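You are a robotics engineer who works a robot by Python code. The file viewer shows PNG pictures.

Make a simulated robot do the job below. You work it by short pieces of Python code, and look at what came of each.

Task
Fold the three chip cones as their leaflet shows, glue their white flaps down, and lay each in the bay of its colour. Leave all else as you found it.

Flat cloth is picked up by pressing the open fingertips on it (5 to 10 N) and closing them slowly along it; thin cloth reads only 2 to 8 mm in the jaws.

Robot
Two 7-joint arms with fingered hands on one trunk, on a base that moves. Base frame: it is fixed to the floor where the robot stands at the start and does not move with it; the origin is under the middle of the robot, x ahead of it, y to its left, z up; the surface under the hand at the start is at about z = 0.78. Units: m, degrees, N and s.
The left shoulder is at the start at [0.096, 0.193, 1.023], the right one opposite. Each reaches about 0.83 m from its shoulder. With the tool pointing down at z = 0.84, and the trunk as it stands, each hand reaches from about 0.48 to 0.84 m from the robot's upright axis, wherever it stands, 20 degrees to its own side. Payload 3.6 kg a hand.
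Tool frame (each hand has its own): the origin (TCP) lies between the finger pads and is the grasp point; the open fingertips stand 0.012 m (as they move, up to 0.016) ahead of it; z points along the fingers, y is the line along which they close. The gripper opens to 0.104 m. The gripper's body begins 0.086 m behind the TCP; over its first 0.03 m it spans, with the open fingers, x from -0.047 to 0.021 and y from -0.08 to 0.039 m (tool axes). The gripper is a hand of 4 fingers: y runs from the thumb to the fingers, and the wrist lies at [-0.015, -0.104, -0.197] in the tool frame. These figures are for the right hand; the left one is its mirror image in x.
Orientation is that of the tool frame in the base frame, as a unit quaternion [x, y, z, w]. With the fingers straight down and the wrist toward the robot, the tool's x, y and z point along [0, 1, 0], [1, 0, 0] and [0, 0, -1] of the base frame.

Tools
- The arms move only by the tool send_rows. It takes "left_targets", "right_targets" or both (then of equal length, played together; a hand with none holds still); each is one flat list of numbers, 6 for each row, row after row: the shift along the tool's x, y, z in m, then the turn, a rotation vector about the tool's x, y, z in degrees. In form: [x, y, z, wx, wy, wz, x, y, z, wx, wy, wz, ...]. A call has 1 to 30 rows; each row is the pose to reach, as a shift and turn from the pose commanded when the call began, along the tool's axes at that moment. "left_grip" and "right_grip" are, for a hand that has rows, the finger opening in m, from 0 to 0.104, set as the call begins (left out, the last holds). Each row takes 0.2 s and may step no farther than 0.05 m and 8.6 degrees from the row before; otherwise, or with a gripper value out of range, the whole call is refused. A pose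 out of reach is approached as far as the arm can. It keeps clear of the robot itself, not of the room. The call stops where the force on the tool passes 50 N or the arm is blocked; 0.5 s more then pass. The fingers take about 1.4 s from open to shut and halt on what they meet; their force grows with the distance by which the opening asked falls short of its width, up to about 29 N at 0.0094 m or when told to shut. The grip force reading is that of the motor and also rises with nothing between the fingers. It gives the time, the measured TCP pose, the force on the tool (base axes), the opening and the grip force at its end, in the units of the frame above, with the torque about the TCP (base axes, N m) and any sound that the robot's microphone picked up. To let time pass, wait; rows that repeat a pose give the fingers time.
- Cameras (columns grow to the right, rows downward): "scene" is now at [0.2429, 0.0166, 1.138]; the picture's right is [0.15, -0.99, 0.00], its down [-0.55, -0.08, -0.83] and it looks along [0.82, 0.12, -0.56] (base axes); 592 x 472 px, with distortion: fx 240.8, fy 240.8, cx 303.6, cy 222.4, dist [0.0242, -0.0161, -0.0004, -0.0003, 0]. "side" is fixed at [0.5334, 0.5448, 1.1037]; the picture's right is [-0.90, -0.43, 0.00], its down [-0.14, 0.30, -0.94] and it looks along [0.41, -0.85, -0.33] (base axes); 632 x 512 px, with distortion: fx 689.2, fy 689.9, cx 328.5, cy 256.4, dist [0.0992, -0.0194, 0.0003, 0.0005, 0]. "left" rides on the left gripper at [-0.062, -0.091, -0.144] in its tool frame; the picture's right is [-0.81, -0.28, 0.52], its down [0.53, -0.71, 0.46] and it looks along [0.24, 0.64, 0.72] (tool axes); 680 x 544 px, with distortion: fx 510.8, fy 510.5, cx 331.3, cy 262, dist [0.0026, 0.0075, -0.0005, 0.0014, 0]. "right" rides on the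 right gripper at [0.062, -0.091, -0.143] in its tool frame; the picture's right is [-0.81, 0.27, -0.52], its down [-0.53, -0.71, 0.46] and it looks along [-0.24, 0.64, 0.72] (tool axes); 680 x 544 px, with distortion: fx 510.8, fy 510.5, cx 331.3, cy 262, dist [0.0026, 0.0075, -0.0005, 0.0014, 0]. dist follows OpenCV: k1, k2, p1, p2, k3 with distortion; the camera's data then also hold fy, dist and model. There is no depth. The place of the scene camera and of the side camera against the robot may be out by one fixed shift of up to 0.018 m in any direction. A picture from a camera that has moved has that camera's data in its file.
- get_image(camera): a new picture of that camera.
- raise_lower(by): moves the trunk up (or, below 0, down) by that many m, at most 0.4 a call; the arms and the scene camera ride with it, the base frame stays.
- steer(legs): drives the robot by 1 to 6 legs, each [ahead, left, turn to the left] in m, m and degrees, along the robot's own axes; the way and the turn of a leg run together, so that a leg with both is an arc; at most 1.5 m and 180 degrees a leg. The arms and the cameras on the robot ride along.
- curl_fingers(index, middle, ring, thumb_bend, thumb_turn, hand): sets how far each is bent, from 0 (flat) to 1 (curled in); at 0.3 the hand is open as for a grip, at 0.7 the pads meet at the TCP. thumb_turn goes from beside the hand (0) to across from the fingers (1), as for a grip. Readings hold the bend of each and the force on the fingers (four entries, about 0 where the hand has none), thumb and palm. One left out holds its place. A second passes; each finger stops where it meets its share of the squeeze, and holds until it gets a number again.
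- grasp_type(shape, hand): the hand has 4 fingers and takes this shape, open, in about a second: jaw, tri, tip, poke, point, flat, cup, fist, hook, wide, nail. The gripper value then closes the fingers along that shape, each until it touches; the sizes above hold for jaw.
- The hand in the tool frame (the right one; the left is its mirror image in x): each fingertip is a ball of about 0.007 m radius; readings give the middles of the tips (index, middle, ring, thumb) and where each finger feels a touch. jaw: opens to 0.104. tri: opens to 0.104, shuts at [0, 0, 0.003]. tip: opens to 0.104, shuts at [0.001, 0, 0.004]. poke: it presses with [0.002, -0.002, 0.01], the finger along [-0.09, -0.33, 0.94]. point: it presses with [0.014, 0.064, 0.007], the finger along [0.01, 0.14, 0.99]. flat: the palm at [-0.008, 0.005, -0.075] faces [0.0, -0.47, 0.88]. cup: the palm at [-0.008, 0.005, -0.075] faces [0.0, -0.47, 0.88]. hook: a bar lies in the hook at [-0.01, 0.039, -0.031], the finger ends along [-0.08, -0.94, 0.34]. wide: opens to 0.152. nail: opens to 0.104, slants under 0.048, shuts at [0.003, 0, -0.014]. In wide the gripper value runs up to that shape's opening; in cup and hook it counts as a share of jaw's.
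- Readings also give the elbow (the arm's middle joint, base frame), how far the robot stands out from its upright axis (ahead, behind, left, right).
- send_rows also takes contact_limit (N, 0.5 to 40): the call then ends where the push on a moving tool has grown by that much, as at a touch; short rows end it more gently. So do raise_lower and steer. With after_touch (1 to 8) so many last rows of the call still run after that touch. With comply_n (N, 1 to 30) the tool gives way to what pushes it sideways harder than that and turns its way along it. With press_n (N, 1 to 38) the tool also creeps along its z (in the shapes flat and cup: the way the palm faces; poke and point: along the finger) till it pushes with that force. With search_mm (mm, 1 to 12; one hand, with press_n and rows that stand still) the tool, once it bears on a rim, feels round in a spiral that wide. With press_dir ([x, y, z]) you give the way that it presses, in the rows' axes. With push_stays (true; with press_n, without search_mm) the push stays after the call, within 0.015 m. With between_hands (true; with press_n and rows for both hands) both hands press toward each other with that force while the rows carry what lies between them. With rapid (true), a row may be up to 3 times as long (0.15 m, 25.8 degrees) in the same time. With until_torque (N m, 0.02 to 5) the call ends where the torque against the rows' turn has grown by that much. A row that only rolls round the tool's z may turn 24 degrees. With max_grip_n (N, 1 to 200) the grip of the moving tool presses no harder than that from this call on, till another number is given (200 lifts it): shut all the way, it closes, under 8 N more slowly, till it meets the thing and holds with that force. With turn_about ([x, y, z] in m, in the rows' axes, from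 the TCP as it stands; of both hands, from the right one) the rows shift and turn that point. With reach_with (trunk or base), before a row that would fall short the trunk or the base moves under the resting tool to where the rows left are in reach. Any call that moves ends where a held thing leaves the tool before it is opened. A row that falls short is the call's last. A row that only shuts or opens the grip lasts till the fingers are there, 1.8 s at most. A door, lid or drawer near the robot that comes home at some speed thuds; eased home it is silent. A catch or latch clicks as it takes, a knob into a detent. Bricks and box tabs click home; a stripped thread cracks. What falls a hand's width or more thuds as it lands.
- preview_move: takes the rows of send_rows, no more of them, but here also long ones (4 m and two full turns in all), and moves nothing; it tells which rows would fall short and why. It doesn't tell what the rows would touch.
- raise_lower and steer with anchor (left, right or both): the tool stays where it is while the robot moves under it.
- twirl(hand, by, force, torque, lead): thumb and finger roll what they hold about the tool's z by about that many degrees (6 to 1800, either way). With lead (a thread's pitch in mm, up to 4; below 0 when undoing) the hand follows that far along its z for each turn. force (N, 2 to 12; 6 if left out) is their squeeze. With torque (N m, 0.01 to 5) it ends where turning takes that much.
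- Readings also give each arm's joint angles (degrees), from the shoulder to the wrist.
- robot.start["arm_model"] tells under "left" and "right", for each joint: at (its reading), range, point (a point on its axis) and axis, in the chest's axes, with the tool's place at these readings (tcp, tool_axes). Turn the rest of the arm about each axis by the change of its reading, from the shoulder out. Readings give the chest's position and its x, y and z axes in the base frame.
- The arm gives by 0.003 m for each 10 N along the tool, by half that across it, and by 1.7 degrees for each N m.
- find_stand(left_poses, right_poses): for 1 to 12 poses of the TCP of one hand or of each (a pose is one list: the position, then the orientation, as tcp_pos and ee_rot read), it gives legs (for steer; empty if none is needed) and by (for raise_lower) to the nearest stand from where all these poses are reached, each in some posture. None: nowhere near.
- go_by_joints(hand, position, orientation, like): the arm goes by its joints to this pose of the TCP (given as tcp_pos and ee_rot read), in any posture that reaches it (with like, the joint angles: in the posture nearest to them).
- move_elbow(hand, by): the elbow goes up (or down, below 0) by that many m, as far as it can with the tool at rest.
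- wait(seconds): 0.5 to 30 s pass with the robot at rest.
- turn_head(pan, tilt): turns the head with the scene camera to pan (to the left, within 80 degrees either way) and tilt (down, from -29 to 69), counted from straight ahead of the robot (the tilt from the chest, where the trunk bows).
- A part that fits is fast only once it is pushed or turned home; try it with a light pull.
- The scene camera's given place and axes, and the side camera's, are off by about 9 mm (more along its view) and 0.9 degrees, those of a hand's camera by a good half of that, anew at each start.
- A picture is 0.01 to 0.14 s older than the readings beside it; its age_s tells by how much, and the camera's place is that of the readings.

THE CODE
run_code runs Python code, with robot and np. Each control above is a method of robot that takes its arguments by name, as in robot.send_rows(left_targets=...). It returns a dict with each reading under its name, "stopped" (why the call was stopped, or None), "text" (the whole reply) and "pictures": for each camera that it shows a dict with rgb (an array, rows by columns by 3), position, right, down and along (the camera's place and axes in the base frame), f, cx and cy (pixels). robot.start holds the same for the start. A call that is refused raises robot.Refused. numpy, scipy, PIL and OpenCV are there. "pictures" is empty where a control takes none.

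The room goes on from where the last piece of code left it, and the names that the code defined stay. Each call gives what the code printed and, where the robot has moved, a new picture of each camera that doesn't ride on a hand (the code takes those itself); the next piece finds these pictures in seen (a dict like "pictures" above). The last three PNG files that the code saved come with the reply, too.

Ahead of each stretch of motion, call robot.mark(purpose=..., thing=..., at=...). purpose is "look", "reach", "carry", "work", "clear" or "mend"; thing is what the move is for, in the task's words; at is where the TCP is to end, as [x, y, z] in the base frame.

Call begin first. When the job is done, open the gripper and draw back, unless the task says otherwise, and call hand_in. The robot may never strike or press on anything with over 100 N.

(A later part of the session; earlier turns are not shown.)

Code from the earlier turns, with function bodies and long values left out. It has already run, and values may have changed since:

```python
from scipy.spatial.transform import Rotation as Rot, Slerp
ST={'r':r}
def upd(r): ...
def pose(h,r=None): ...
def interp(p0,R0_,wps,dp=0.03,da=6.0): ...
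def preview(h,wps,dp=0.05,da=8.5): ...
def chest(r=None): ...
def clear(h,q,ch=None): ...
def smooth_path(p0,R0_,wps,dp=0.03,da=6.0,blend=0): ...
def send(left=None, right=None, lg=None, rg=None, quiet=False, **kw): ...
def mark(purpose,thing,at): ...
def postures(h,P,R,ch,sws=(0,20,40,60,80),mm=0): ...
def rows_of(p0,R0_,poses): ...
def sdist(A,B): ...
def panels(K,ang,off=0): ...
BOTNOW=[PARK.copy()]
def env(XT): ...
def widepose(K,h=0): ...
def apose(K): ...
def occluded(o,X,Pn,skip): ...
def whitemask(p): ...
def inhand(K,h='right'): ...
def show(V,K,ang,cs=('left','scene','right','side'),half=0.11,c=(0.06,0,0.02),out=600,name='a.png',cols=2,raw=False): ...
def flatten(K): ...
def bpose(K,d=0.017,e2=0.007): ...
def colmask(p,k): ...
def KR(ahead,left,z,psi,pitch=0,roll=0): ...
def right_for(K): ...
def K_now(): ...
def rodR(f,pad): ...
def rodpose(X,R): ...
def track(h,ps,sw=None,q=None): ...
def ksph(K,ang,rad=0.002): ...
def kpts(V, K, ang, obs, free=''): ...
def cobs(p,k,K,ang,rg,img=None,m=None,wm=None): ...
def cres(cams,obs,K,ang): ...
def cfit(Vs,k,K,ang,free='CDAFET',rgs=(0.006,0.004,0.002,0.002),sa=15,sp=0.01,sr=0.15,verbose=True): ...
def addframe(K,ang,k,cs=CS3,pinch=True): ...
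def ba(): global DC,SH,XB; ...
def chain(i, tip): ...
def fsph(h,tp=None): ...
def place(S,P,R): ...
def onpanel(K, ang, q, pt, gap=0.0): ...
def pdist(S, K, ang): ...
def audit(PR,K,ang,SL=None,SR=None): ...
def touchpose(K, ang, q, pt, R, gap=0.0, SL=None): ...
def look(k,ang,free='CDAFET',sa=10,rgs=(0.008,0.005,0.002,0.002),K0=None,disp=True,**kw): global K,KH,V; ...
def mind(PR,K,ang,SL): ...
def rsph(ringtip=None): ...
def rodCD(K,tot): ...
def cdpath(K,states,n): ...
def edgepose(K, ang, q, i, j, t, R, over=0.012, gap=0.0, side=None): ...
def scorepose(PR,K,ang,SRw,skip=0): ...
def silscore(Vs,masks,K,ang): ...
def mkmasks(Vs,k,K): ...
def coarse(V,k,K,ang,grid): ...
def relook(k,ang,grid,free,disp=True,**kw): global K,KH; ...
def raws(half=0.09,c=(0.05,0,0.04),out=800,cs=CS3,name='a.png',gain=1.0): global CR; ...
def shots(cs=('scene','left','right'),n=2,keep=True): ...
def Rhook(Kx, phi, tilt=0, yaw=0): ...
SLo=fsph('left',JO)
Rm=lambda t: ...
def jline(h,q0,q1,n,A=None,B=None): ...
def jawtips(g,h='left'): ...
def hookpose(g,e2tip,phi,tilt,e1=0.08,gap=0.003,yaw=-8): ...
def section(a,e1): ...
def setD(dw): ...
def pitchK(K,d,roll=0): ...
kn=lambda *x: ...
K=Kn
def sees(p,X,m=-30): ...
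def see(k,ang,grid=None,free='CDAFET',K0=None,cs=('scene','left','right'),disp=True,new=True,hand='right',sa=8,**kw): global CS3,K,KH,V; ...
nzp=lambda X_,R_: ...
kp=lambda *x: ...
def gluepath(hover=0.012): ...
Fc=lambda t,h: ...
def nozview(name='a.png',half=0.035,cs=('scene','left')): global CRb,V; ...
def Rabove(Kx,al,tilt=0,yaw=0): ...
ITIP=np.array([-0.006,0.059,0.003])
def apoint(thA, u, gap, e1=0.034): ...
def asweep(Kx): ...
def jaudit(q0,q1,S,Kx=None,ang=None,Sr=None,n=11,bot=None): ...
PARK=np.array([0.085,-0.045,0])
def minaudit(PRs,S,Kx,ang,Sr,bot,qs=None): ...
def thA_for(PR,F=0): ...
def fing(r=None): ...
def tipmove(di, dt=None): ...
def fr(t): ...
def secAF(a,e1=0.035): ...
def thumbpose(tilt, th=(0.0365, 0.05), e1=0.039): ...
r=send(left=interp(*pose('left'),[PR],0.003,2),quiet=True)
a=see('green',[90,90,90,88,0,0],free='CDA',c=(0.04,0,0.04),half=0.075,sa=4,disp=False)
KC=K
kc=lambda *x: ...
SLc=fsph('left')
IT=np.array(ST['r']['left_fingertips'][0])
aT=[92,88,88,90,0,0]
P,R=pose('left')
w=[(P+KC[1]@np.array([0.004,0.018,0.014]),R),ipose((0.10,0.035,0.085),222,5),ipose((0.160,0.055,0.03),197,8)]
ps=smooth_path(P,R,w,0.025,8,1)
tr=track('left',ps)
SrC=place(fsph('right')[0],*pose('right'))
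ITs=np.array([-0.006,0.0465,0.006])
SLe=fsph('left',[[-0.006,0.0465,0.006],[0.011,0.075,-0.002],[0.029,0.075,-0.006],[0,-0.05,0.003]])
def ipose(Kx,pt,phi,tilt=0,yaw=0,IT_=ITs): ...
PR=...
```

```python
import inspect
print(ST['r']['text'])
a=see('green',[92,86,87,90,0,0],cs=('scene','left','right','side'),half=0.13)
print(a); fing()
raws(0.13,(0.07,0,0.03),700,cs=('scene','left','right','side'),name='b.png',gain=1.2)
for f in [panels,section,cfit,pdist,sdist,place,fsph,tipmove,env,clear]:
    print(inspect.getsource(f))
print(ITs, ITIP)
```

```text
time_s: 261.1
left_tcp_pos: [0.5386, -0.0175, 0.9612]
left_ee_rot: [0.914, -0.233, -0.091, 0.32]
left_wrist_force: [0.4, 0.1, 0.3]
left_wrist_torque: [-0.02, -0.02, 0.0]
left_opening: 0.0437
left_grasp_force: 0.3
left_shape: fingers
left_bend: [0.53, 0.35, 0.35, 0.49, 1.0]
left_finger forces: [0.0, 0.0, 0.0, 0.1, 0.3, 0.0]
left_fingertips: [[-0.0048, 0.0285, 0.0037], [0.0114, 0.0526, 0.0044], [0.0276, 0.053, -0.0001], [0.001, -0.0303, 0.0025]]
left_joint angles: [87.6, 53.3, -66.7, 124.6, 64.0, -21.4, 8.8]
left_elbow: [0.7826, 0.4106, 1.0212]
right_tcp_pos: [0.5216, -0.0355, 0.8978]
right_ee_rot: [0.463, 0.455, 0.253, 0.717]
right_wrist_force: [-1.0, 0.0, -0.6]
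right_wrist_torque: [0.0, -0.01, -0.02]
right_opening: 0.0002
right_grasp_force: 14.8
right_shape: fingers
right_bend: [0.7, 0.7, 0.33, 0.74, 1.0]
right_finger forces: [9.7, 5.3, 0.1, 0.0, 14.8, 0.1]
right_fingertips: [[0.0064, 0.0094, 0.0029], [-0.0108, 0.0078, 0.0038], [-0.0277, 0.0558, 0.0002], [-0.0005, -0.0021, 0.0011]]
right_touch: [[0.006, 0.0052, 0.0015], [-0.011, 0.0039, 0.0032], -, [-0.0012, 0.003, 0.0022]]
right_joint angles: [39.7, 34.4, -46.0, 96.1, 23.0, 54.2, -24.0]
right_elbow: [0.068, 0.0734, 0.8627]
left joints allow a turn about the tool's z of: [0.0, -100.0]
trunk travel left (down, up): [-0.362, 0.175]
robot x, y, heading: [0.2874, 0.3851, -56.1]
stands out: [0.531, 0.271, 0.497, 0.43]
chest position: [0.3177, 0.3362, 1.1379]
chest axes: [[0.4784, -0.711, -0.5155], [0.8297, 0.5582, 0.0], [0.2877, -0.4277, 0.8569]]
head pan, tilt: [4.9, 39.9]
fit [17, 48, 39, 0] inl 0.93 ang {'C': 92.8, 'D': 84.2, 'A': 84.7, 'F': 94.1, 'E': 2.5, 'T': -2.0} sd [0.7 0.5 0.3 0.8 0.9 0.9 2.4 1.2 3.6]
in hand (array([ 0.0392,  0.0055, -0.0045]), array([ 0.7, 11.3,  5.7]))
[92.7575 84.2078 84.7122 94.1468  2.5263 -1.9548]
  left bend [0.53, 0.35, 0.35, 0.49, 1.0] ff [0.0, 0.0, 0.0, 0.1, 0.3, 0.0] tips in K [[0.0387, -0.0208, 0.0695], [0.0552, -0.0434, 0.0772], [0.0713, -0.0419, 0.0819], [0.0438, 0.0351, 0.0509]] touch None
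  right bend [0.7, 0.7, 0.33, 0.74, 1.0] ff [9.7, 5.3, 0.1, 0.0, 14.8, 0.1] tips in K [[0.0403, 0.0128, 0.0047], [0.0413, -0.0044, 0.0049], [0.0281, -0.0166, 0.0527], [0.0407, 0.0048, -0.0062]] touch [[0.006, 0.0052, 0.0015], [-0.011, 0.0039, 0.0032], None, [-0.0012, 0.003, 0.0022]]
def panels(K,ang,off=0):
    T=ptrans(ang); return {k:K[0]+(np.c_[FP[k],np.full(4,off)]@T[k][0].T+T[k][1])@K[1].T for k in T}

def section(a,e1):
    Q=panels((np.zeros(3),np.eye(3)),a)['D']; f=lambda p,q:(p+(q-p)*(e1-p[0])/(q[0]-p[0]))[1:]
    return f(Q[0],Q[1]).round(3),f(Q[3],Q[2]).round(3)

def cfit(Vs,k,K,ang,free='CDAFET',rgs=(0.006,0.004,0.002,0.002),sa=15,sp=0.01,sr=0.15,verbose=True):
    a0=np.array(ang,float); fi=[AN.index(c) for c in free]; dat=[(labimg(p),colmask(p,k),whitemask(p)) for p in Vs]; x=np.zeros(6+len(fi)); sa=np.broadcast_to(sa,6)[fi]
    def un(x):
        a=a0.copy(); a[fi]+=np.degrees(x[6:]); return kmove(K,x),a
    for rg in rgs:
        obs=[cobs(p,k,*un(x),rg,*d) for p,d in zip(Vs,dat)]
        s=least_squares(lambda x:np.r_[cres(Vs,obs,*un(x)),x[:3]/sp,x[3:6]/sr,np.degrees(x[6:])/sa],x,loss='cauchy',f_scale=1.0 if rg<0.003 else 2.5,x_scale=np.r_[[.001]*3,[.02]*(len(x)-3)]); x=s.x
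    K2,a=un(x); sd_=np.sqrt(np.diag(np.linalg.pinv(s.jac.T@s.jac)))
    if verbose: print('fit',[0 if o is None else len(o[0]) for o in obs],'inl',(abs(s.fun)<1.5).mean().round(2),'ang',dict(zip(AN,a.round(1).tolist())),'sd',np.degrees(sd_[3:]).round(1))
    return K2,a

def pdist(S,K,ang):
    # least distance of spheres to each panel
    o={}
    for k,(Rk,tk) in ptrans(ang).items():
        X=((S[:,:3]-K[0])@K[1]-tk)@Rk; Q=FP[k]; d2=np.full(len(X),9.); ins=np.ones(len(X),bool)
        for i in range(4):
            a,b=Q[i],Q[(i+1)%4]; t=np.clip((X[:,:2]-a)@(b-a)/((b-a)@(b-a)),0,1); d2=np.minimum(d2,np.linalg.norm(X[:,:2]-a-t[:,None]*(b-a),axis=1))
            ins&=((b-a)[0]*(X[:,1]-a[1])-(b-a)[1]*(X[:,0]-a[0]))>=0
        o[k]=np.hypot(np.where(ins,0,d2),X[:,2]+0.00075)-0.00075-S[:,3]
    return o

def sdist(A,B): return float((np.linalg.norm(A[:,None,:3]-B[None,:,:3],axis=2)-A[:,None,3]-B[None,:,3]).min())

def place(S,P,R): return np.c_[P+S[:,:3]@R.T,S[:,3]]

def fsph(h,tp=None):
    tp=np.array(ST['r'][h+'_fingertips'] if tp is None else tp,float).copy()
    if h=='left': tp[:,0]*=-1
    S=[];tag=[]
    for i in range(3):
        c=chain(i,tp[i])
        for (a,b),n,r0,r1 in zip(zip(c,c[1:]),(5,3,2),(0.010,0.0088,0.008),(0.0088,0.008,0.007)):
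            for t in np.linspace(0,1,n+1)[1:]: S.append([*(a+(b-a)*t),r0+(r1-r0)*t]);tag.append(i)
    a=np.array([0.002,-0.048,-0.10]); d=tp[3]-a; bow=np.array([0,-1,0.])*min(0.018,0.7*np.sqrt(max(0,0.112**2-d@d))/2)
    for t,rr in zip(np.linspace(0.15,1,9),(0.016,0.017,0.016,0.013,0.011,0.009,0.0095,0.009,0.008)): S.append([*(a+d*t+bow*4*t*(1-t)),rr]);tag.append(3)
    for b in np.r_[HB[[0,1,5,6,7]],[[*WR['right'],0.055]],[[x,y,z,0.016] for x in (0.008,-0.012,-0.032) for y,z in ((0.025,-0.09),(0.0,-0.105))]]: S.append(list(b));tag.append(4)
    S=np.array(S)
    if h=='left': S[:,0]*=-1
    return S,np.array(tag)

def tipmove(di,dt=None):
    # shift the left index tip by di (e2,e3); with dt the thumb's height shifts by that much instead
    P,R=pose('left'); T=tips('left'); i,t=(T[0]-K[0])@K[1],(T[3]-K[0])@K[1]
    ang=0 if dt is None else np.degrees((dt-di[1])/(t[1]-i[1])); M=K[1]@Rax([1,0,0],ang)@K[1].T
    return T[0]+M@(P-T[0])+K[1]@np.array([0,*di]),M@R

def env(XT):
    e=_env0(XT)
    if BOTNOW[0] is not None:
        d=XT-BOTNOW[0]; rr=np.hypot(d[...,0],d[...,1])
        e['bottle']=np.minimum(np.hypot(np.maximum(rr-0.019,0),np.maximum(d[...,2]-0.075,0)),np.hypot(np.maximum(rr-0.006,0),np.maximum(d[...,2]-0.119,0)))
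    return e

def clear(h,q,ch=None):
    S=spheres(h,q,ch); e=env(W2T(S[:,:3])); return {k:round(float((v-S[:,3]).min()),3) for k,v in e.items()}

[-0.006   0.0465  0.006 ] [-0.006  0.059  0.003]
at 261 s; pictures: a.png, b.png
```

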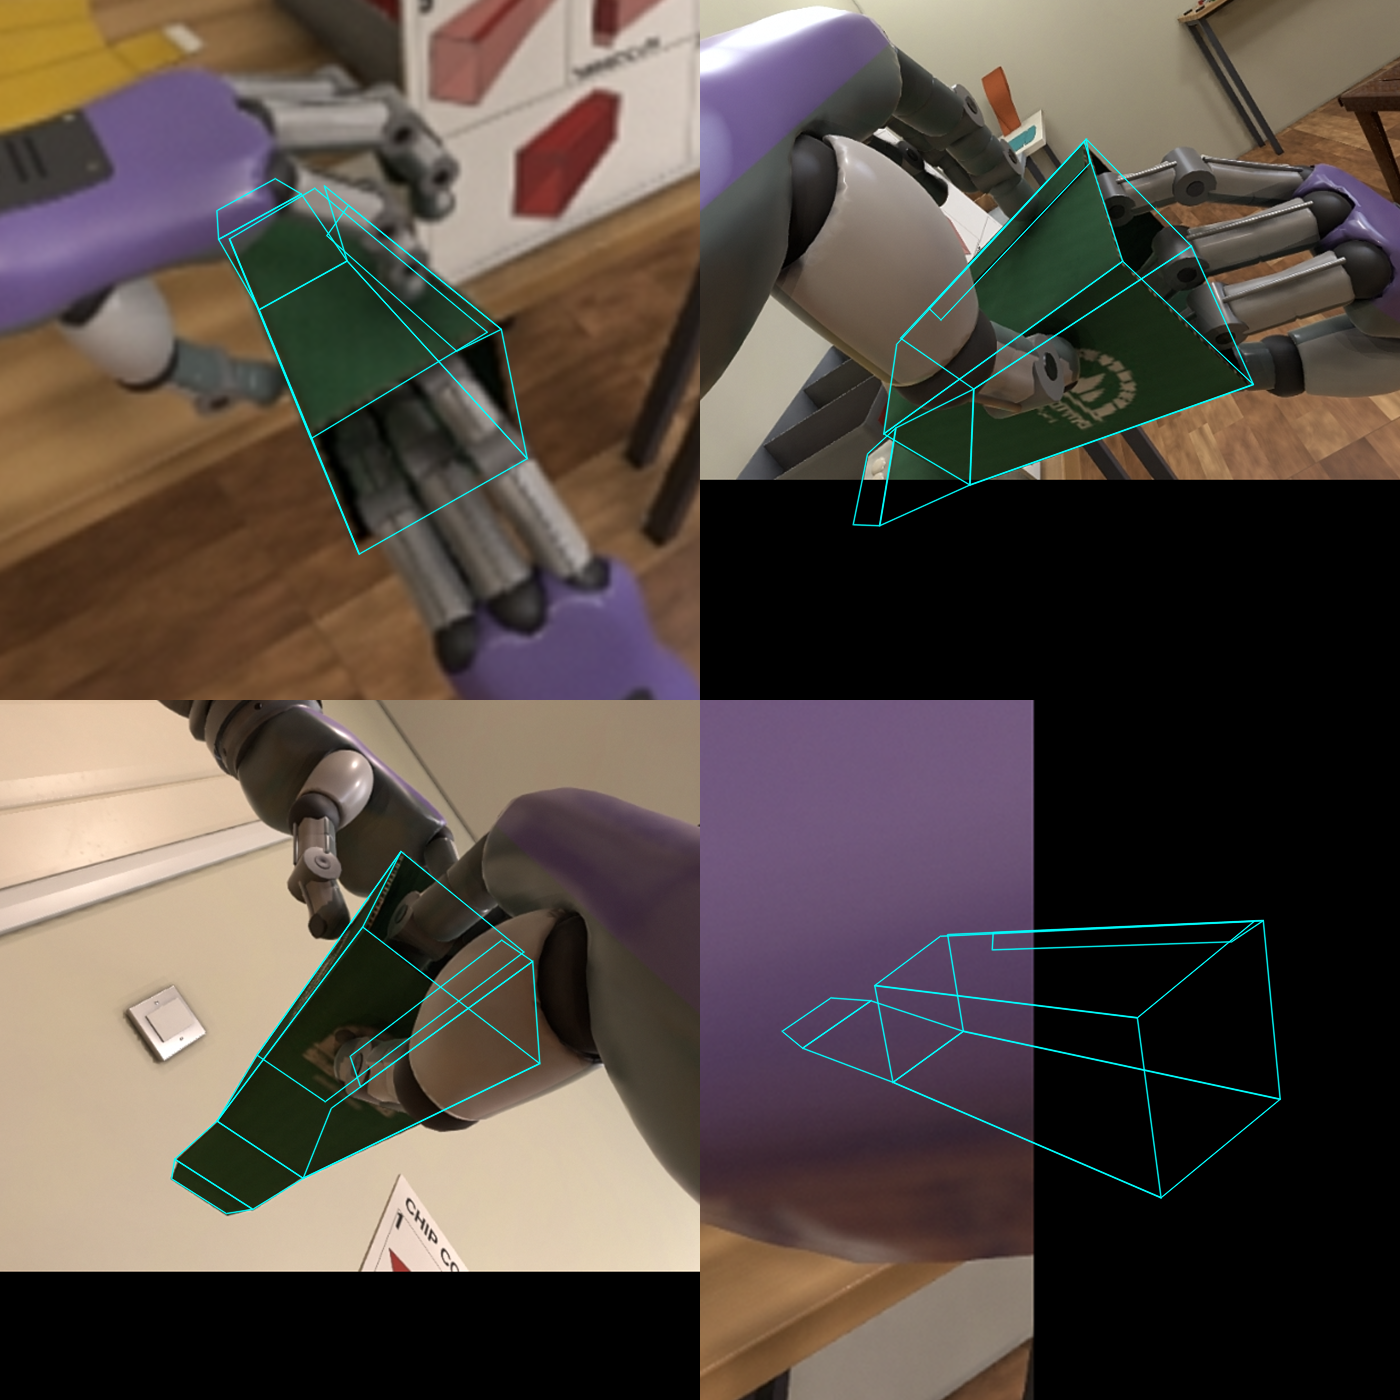

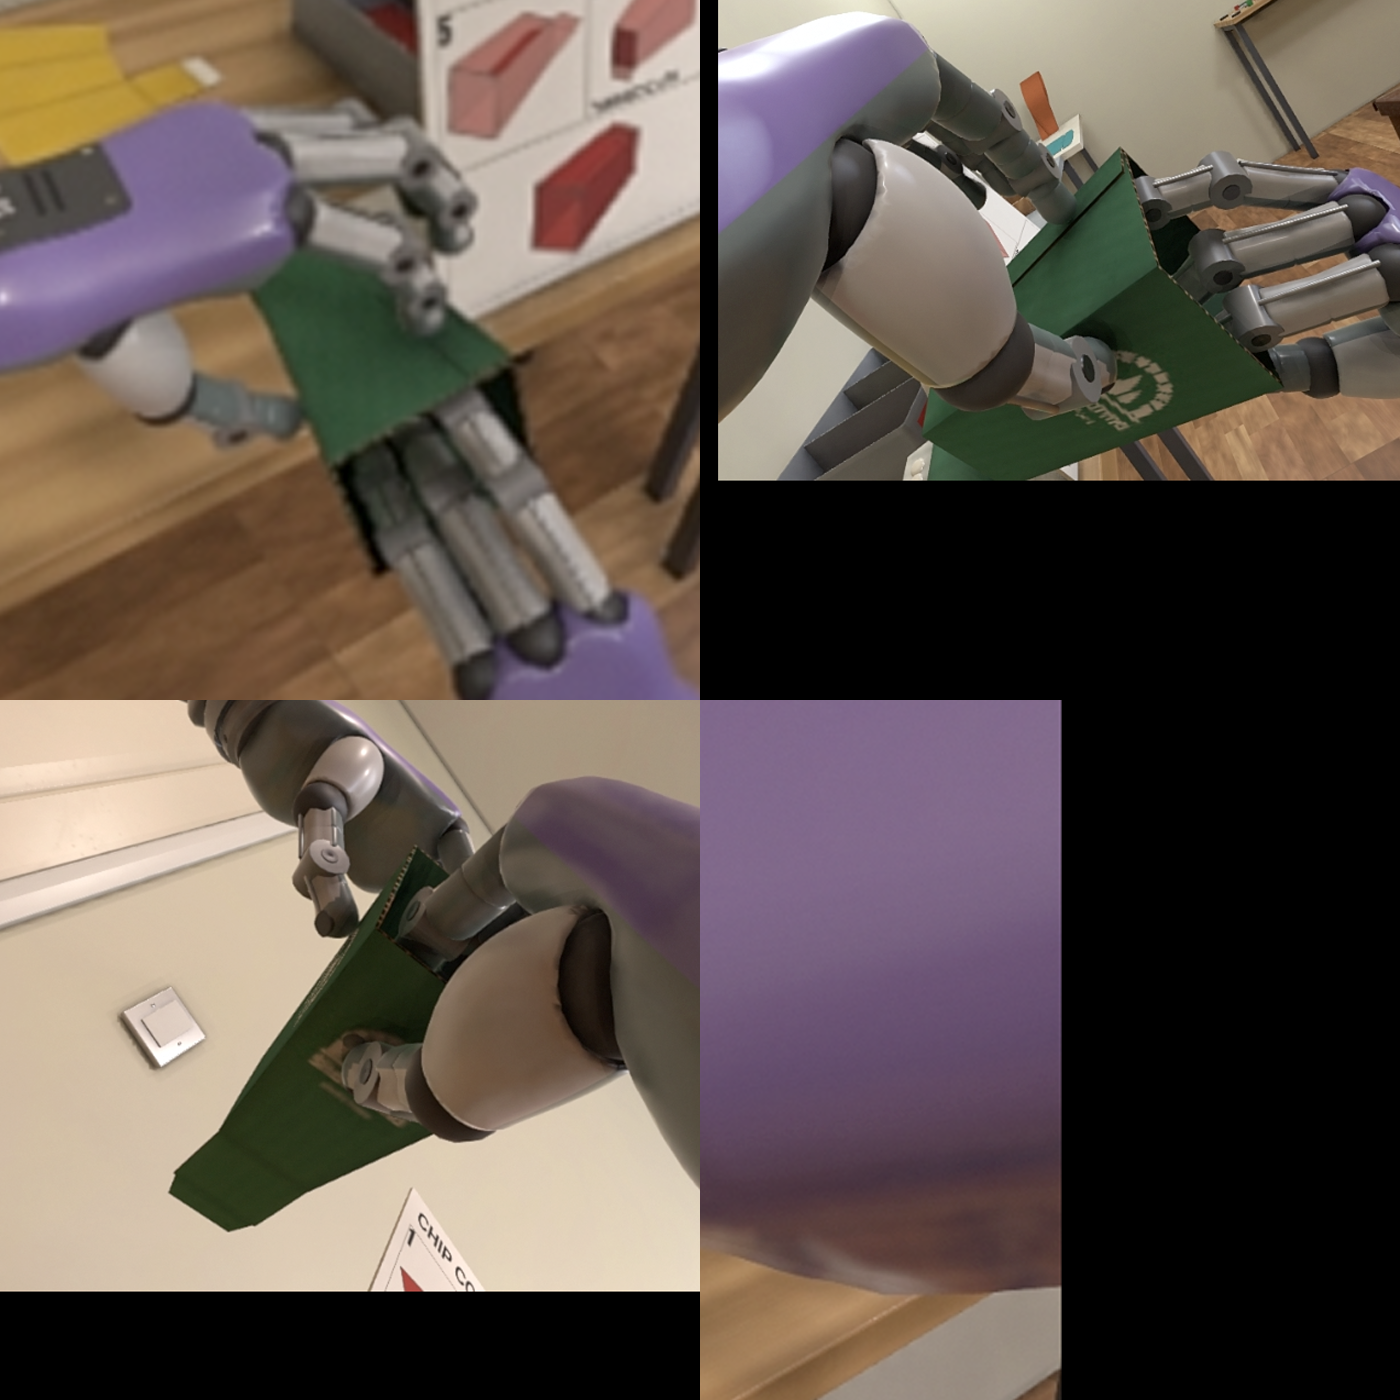

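```python
P,R=pose('left'); tgt=P+K[1]@np.array([0.004,0.018,0.014])
mark('clear','green chip cone',tgt)
send(left=interp(P,R,[(P+K[1]@np.array([0,0.006,0.008]),R),(tgt,R)],dp=0.01))
a=see('green',[88,89,88,90,0,0],half=0.13); fing()
raws(0.10,(0.06,0,0.03),800,name='b.png',gain=1.2)
```

```text
t 262.2 stopped: None
  left p [0.5524, -0.0009, 0.9681] q [0.914, -0.233, -0.091, 0.32] F [-0.1, -0.2, 0.0] open 0.0436 gf 0.0 ff [0.0, 0.0, 0.0, 0.0, 0.1, 0.0] J [89.4, 58.3, -67.9, 126.5, 70.9, -19.1, 4.1] elb [0.7884, 0.4311, 1.0372]
  > left joints allow a turn about the tool's z of: [0.0, 0.0]
fit [27, 63, 39] inl 0.91 ang {'C': 92.0, 'D': 84.9, 'A': 86.5, 'F': 91.8, 'E': 1.9, 'T': 0.1} sd [0.7 0.5 0.3 0.8 0.7 0.6 1.9 1.1 2.8]
in hand (array([ 0.0373,  0.0055, -0.0045]), array([ 0.9, 11.6,  3.3]))
  left bend [0.53, 0.35, 0.35, 0.49, 1.0] ff [0.0, 0.0, 0.0, 0.0, 0.1, 0.0] tips in K [[0.0396, -0.0067, 0.0832], [0.056, -0.0298, 0.0901], [0.0721, -0.0286, 0.0948], [0.0451, 0.0498, 0.067]] touch None
  right bend [0.7, 0.69, 0.34, 0.74, 1.0] ff [8.7, 5.8, 0.1, 0.0, 14.5, 0.0] tips in K [[0.0383, 0.0124, 0.005], [0.0393, -0.0049, 0.0045], [0.0259, -0.0182, 0.0499], [0.0388, 0.0049, -0.0063]] touch [[0.0056, 0.0054, 0.0023], [-0.0101, 0.0036, 0.0028], None, [-0.0006, 0.0033, 0.0015]]
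at 262 s; pictures: scene, side, a.png, b.png
```

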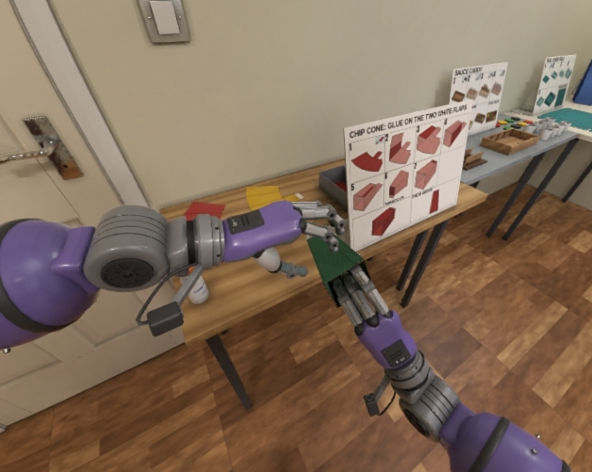

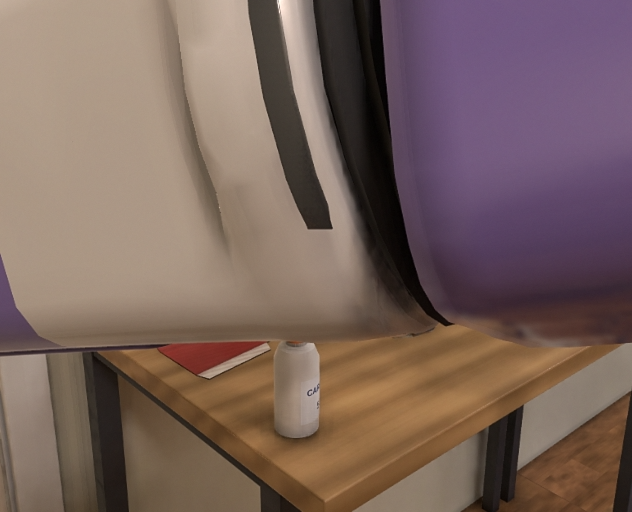

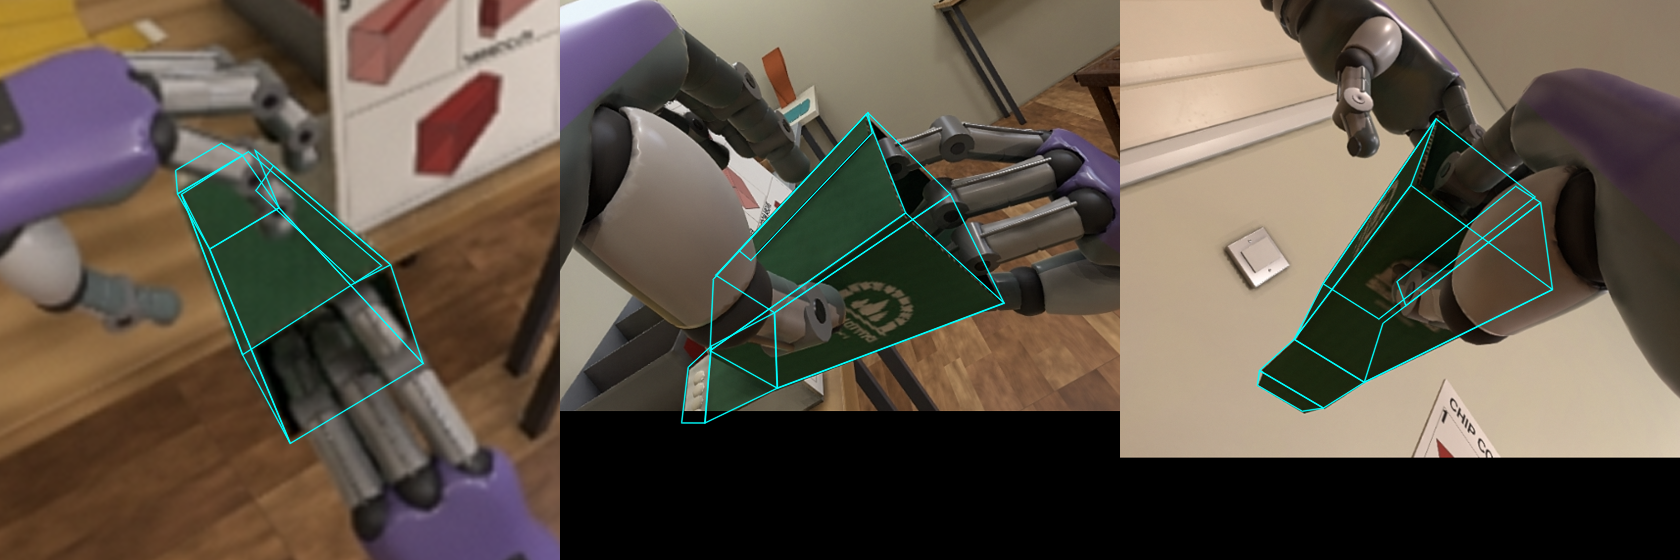

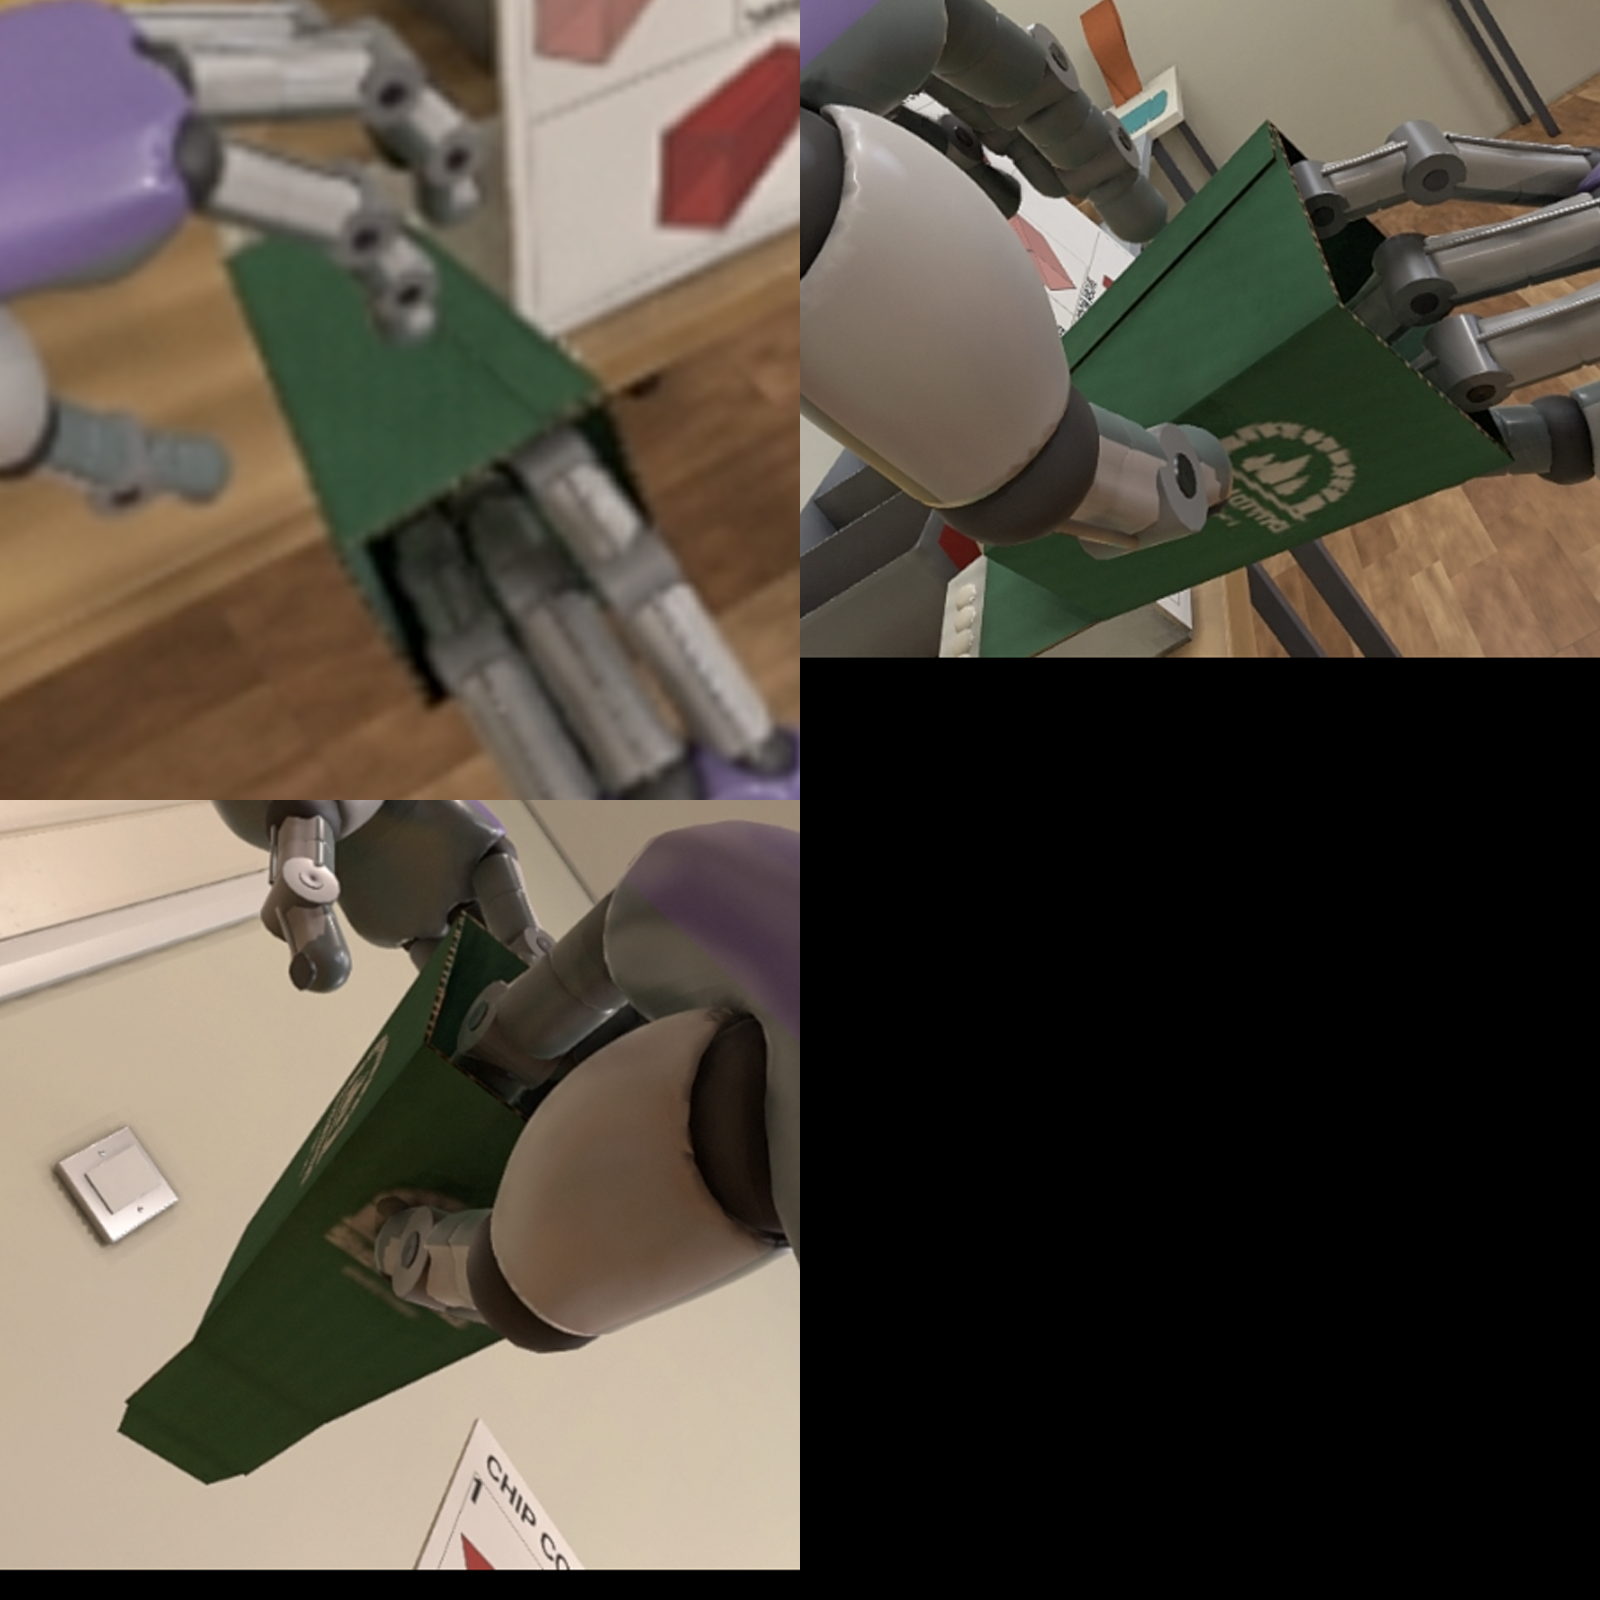

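```python
def relK(PR,Kx): return Kx[1].T@(PR[0]-Kx[0]),Kx[1].T@PR[1]
def absK(pr,Kx): return Kx[0]+Kx[1]@pr[0],Kx[1]@pr[1]
K0I=(np.zeros(3),np.eye(3))
def lerpPR(A,B,t): return A[0]+(B[0]-A[0])*t,A[1]@Rot.from_rotvec(Rot.from_matrix(A[1].T@B[1]).as_rotvec()*t).as_matrix()
def resamp(ps,n):
    s=np.linspace(0,len(ps)-1,n+1)[1:]; return [lerpPR(ps[min(int(x),len(ps)-2)],ps[min(int(x),len(ps)-2)+1],x-min(int(x),len(ps)-2)) for x in s]
def ept(th,s,gap=0): 
    t=np.radians(th); r=0.0085+gap; return np.array([0.1142+s*np.cos(t)+r*np.sin(t),0.0,s*np.sin(t)-r*np.cos(t)])
L0=relK(pose('left'),K); print(L0[0],Rot.from_matrix(L0[1]).as_euler('xyz',degrees=True), 'phi',np.degrees(np.arctan2(L0[1][2,2],L0[1][1,2]))%360)
Sr_=fsph('right')[0]
def plan_e(Kn,phi,tilt,yaw,n=16):
    w=[ipose(K0I,(0.11,0.045,0.075),0.5*(phi+245),tilt/2,yaw/2),ipose(K0I,(0.165,0.055,0.0),phi,tilt,yaw),ipose(K0I,(0.169,0.035,-0.017),phi,tilt,yaw),ipose(K0I,(0.170,0.002,-0.016),phi,tilt,yaw)]
    rel=resamp([L0]+smooth_path(*L0,w,0.02,5,1),n)
    Ks=[lerpPR(K,Kn,min(1,(i+1)/(n*0.7))) for i in range(n)]
    Ls=[absK(r_,k_) for r_,k_ in zip(rel,Ks)]; Rs=[right_for(k_) for k_ in Ks]
    sw=[ipose(Kn,ept(th,0.056),phi,tilt,yaw) for th in (20,40,60,84)]+[ipose(Kn,(0.111,0,0.056),phi,tilt,yaw)]
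    return rel,Ls,Rs,sw
for Kn in (KR(0.42,-0.08,0.96,45,0,15),KR(0.42,-0.08,0.94,45,-10,15),KR(0.43,-0.08,0.95,40,-5,0),KR(0.44,-0.08,0.95,35,-5,0)):
  for phi,tilt,yaw in ((192,10,0),(210,10,0),(220,5,0)):
    rel,Ls,Rs,sw=plan_e(Kn,phi,tilt,yaw)
    tl=track('left',Ls+sw); tr=track('right',Rs)
    print(phi,'L',max(e for q,e in tl).round(4),tl[len(Ls)-1][0].round(),tl[-1][0].round(),'R',max(e for q,e in tr).round(4),tr[-1][0].round(),minaudit(Ls+sw,SLe,None,None,None,BOTNOW[0],[q for q,e in tl]),minaudit(rel,SLe,K0I,a,None,None)['cone'])
```

```text
[0.0442 0.0216 0.0784] [162.7317  -1.3224   0.7453] phi 252.74447890689277
Traceback (most recent call last):
  File "code153", line 22, in <module>
    print(phi,'L',max(e for q,e in tl).round(4),tl[len(Ls)-1][0].round(),tl[-1][0].round(),'R',max(e for q,e in tr).round(4),tr[-1][0].round(),minaudit(Ls+sw,SLe,None,None,None,BOTNOW[0],[q for q,e in tl]),minaudit(rel,SLe,K0I,a,None,None)['cone'])
                                                                                                                                               ~~~~~~~~^^^^^^^^^^^^^^^^^^^^^^^^^^^^^^^^^^^^^^^^^^^^^^^^^^^^^^
  File "code114", line 4, in minaudit
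    Sp=place(S,*PR); e=env(W2T(Sp[:,:3])); d={k:float((e[k]-Sp[:,3]).min()) for k in e if k in ('table','leaf','bottle','tray','wall')}
  File "code53", line 28, in place
    def place(S,P,R): return np.c_[P+S[:,:3]@R.T,S[:,3]]
                                     ~^^^^^^
TypeError: tuple indices must be integers or slices, not tuple
at 262 s; pictures: none, as the robot has not moved
```

```python
SLe_=SLe[0]
for Kn in (KR(0.42,-0.08,0.96,45,0,15),KR(0.42,-0.08,0.94,45,-10,15),KR(0.43,-0.08,0.95,40,-5,0),KR(0.44,-0.08,0.95,35,-5,0)):
  for phi,tilt,yaw in ((192,10,0),(210,10,0),(220,5,0)):
    rel,Ls,Rs,sw=plan_e(Kn,phi,tilt,yaw)
    tl=track('left',Ls+sw); tr=track('right',Rs)
    print(phi,'L',max(e for q,e in tl).round(4),tl[len(Ls)-1][0].round(),tl[-1][0].round(),'R',max(e for q,e in tr).round(4),tr[-1][0].round(),minaudit(Ls+sw,SLe_,None,None,None,BOTNOW[0],[q for q,e in tl]),minaudit(rel,SLe_,K0I,a,None,None)['cone'])
print([j['range'] for j in robot.start['arm_model']['left']['joints']] if 'joints' in robot.start['arm_model']['left'] else robot.start['arm_model']['left'])
```

```text
192 L 0.0002 [ 38.  44. -31. 116.  34.   4.  17.] [ 37.  30. -25. 131.  28. -19.  15.] R 0.0001 [ 34.  36. -46. 110.  42.  54.  -4.] {'table': 0.078, 'wall': 0.443, 'leaf': 0.16, 'tray': 0.323, 'bottle': 0.075} 0.002
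210 L 0.0002 [ 54.  57. -41. 124.  31. -16.  36.] [ 61.  48. -39. 136.  27. -38.  42.] R 0.0001 [ 34.  36. -46. 110.  42.  54.  -4.] {'table': 0.097, 'wall': 0.44, 'leaf': 0.152, 'tray': 0.314, 'bottle': 0.088} -0.003
220 L 0.0002 [ 73.  62. -55. 126.  42. -25.  32.] [ 80.  53. -52. 135.  39. -45.  42.] R 0.0001 [ 34.  36. -46. 110.  42.  54.  -4.] {'table': 0.108, 'wall': 0.441, 'leaf': 0.147, 'tray': 0.31, 'bottle': 0.104} -0.006
192 L 0.0001 [ 40.  45. -32. 117.  24.   5.  19.] [ 39.  34. -29. 131.  18. -16.  17.] R 0.0002 [ 38.  31. -49.  98.  37.  69.   1.] {'table': 0.083, 'wall': 0.449, 'leaf': 0.165, 'tray': 0.33, 'bottle': 0.071} 0.002
210 L 0.0 [ 56.  57. -42. 126.  24. -18.  34.] [ 62.  47. -42. 138.  20. -41.  38.] R 0.0002 [ 38.  31. -49.  98.  37.  69.   1.] {'table': 0.103, 'wall': 0.447, 'leaf': 0.155, 'tray': 0.322, 'bottle': 0.099} -0.003
220 L 0.0 [ 72.  61. -53. 129.  35. -30.  29.] [ 79.  50. -52. 139.  31. -52.  38.] R 0.0002 [ 38.  31. -49.  98.  37.  69.   1.] {'table': 0.116, 'wall': 0.448, 'leaf': 0.15, 'tray': 0.318, 'bottle': 0.116} -0.006
192 L 0.0002 [ 77.  48. -83.  95.  62.  48.   0.] [ 73.  51. -76. 116.  78.  37. -21.] R 0.0001 [ 40.  35. -47. 100.  31.  63.  -7.] {'table': 0.008, 'wall': 0.432, 'leaf': 0.148, 'tray': 0.303, 'bottle': 0.019} 0.002
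210 L 0.0002 [ 89.  58. -89. 108.  76.  27.  -6.] [ 91.  60. -86. 127. 116.  24. -46.] R 0.0001 [ 40.  35. -47. 100.  31.  63.  -7.] {'table': 0.079, 'wall': 0.427, 'leaf': 0.139, 'tray': 0.296, 'bottle': 0.036} -0.003
220 L 0.0002 [ 69.  57. -57. 113. 106.  -2. -45.] [ 115.   61. -104.  130.  142.   23.  -64.] R 0.0001 [ 40.  35. -47. 100.  31.  63.  -7.] {'table': 0.089, 'wall': 0.424, 'leaf': 0.134, 'tray': 0.294, 'bottle': 0.054} -0.006
192 L 0.0002 [ 90.  44. -99.  86.  65.  55.   7.] [ 90.  50. -94. 109.  77.  45. -11.] R 0.0001 [ 39.  32. -45.  99.  32.  62. -11.] {'table': 0.008, 'wall': 0.403, 'leaf': 0.123, 'tray': 0.281, 'bottle': -0.011} 0.002
210 L 0.0002 [ 52.  36. -30. 100. 128. -24. -78.] [ 68.  52. -54. 119. 122.   1. -58.] R 0.0001 [ 39.  32. -45.  99.  32.  62. -11.] {'table': 0.079, 'wall': 0.396, 'leaf': 0.114, 'tray': 0.274, 'bottle': 0.001} -0.003
220 L 0.0002 [ 67.  49. -48. 105. 120. -15. -62.] [ 115.   59. -103.  123.  125.   15.  -46.] R 0.0001 [ 39.  32. -45.  99.  32.  62. -11.] {'table': 0.089, 'wall': 0.393, 'leaf': 0.109, 'tray': 0.272, 'bottle': 0.028} -0.006
{'at': [105.73, 48.5, -24.68, 113.9, 61.9, -115.17, 37.95], 'range': [[-66.0, 170.0], [-23.0, 147.0], [-147.0, 147.0], [2.0, 144.0], [-164.0, 164.0], [-115.0, 115.0], [-172.0, 172.0]], 'point': [[0.02, 0.1246, 0.0], [0.02, 0.1926, 0.0], [0.0797, 0.2627, 0.0168], [0.2206, 0.4182, 0.084], [0.219, 0.3836, 0.1743], [0.1782, 0.2747, 0.3318], [0.231, 0.2747, 0.3164]], 'axis': [[0.0, -1.0, 0.0], [-0.2711, 0.0, 0.9625], [-0.6378, -0.749, -0.1796], [0.7683, -0.602, -0.2175], [0.2084, 0.5564, -0.8043], [-0.1721, -0.7887, -0.5902], [-0.96, -0.0001, 0.28]], 'slides': [False, False, False, False, False, False, False], 'tcp': [0.3799, 0.2597, 0.2362], 'tool_axes': [[-0.0001, 1.0, -0.0002], [0.8014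, 0.0002, 0.5982], [0.5982, -0.0001, -0.8014]]}
at 262 s; pictures: none, as the robot has not moved
```

```python
KE=KR(0.42,-0.08,0.96,45,0,15); PHI,TIL=196,10
rel,Ls,Rs,sw=plan_e(KE,PHI,TIL,0,n=15)
print(minaudit(rel[:-2],SLe_,K0I,a,None,None)['cone'],minaudit(rel[:-1],SLe_,K0I,a,None,None)['cone'])
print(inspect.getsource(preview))
print(preview(left=Ls+sw,right=Rs+[Rs[-1]]*len(sw)))
```

```text
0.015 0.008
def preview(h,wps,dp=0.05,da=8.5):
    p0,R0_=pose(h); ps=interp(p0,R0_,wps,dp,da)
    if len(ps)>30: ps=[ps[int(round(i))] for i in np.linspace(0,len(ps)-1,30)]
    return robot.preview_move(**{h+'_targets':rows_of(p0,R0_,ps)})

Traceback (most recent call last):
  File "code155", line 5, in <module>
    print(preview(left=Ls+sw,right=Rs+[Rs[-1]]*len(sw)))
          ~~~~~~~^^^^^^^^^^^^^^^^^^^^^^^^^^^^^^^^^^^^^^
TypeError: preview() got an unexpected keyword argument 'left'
at 262 s; pictures: none, as the robot has not moved
```

```python
def pv2(left=None,right=None):
    kw={}
    for h,x in (('left',left),('right',right)):
        if x: kw[h+'_targets']=rows_of(*pose(h),x)
    print(robot.preview_move(**kw)['text'][:900])
pv2(Ls+sw,Rs+[Rs[-1]]*len(sw))
def steps(h,ps):
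    al=[pose(h)]+ps; return max(np.linalg.norm(b[0]-a_[0]) for a_,b in zip(al,al[1:])).round(3),max(np.degrees(np.linalg.norm(Rot.from_matrix(a_[1].T@b[1]).as_rotvec())) for a_,b in zip(al,al[1:])).round(1)
print(steps('left',Ls),steps('right',Rs))
for q,e in track('left',Ls+sw): print(q.round())
```

```text
every row is in reach
left fingertips at the last pose, as now bent (base frame): [[0.561, -0.033, 1.001], [0.579, -0.048, 1.018], [0.595, -0.047, 1.018], [0.564, -0.002, 0.951]]
right fingertips at the last pose, as now bent (base frame): [[0.495, -0.005, 0.968], [0.493, -0.021, 0.963], [0.475, -0.043, 1.003], [0.494, -0.009, 0.955]]
(np.float64(0.018), np.float64(2.9)) (np.float64(0.007), np.float64(3.9))
[ 87.  59. -67. 126.  69. -17.   6.]
[ 85.  61. -66. 126.  68. -14.   7.]
[ 82.  62. -64. 127.  65. -12.  10.]
[ 78.  64. -61. 127.  62. -10.  13.]
[ 72.  65. -56. 128.  59.  -8.  16.]
[ 65.  65. -49. 129.  54.  -8.  20.]
[ 56.  63. -41. 130.  49.  -9.  23.]
[ 49.  61. -34. 131.  44. -10.  25.]
[ 42.  58. -28. 131.  40. -11.  25.]
[ 36.  55. -23. 132.  36. -12.  26.]
[ 31.  53. -21. 131.  34.  -7.  25.]
[ 31.  52. -23. 127.  33.  -2.  24.]
[ 33.  51. -25. 124.  32.  -0.  23.]
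[ 36.  48. -28. 121.  32.  -0.  22.]
[ 39.  46. -31. 119.  31.  -1.  22.]
[ 42.  45. -30. 121.  32.  -6.  23.]
[ 43.  43. -28. 124.  32. -11.  23.]
[ 43.  40. -27. 127.  30. -16.  23.]
[ 42.  36. -26. 130.  27. -21.  23.]
[ 40.  33. -26. 133.  25. -24.  23.]
at 262 s; pictures: scene, side
```

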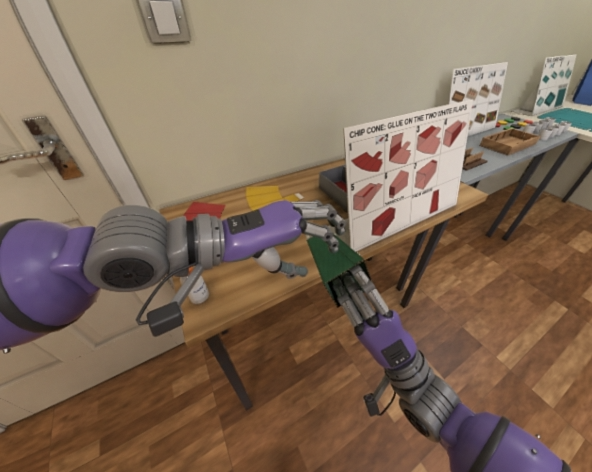

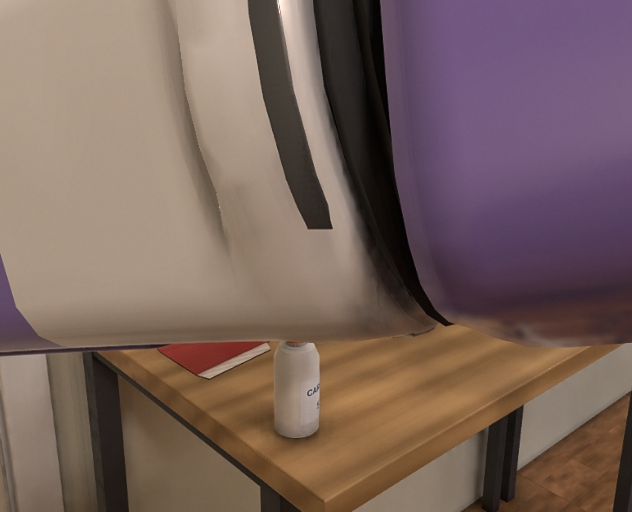

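```python
mark('reach','green chip cone end flap',Ls[-1][0])
r=upd(robot.curl_fingers(index=0.38,middle=0.2,ring=0.2,thumb_bend=0.35,hand='left'))
send(left=Ls[:-2],right=Rs[:-2])
a=see('green',a,half=0.13); fing()
raws(0.10,(0.11,0,0.02),800,name='b.png',gain=1.2)
```

```text
t 266.5 stopped: None
  left p [0.6313, 0.0264, 0.9197] q [0.869, -0.025, -0.109, 0.482] F [0.3, -0.1, 0.1] open 0.0868 gf 0.0 ff [0.0, 0.0, 0.1, 0.0, 0.1, 0.1] J [32.8, 50.7, -25.7, 123.9, 32.9, 0.0, 22.3] elb [0.6994, 0.5356, 0.9206]
  right p [0.4932, -0.0085, 0.9568] q [0.539, 0.335, 0.534, 0.559] F [-0.6, -0.1, -0.1] open 0.0002 gf 14.4 ff [8.7, 5.8, 0.1, 0.1, 14.5, 0.0] J [34.3, 36.3, -45.9, 110.1, 41.5, 54.2, -4.3] elb [0.0477, 0.0908, 0.866]
  > left joints allow a turn about the tool's z of: [260.0, -70.0]
  > right joints allow a turn about the tool's z of: [110.0, -140.0]
fit [38, 37, 46] inl 0.97 ang {'C': 89.8, 'D': 86.5, 'A': 89.8, 'F': 88.4, 'E': 0.1, 'T': -3.9} sd [0.6 0.4 0.3 0.7 0.8 1.1 4.4 1.1 3.3]
in hand (array([ 0.0354,  0.0056, -0.0062]), array([ 1. , 11.2,  4.4]))
  left bend [0.38, 0.2, 0.2, 0.33, 1.0] ff [0.0, 0.0, 0.1, 0.0, 0.1, 0.1] tips in K [[0.1663, 0.0372, -0.0131], [0.1877, 0.034, 0.0106], [0.2041, 0.0393, 0.0056], [0.1588, 0.0655, -0.112]] touch None
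  right bend [0.7, 0.69, 0.34, 0.74, 1.0] ff [8.7, 5.8, 0.1, 0.1, 14.5, 0.0] tips in K [[0.0365, 0.0127, 0.0031], [0.0374, -0.0046, 0.003], [0.0244, -0.0171, 0.0487], [0.0368, 0.0049, -0.008]] touch [[0.0061, 0.0051, 0.0019], [-0.01, 0.0042, 0.0029], None, [-0.0011, 0.0037, 0.0016]]
at 267 s; pictures: scene, side, a.png, b.png
```

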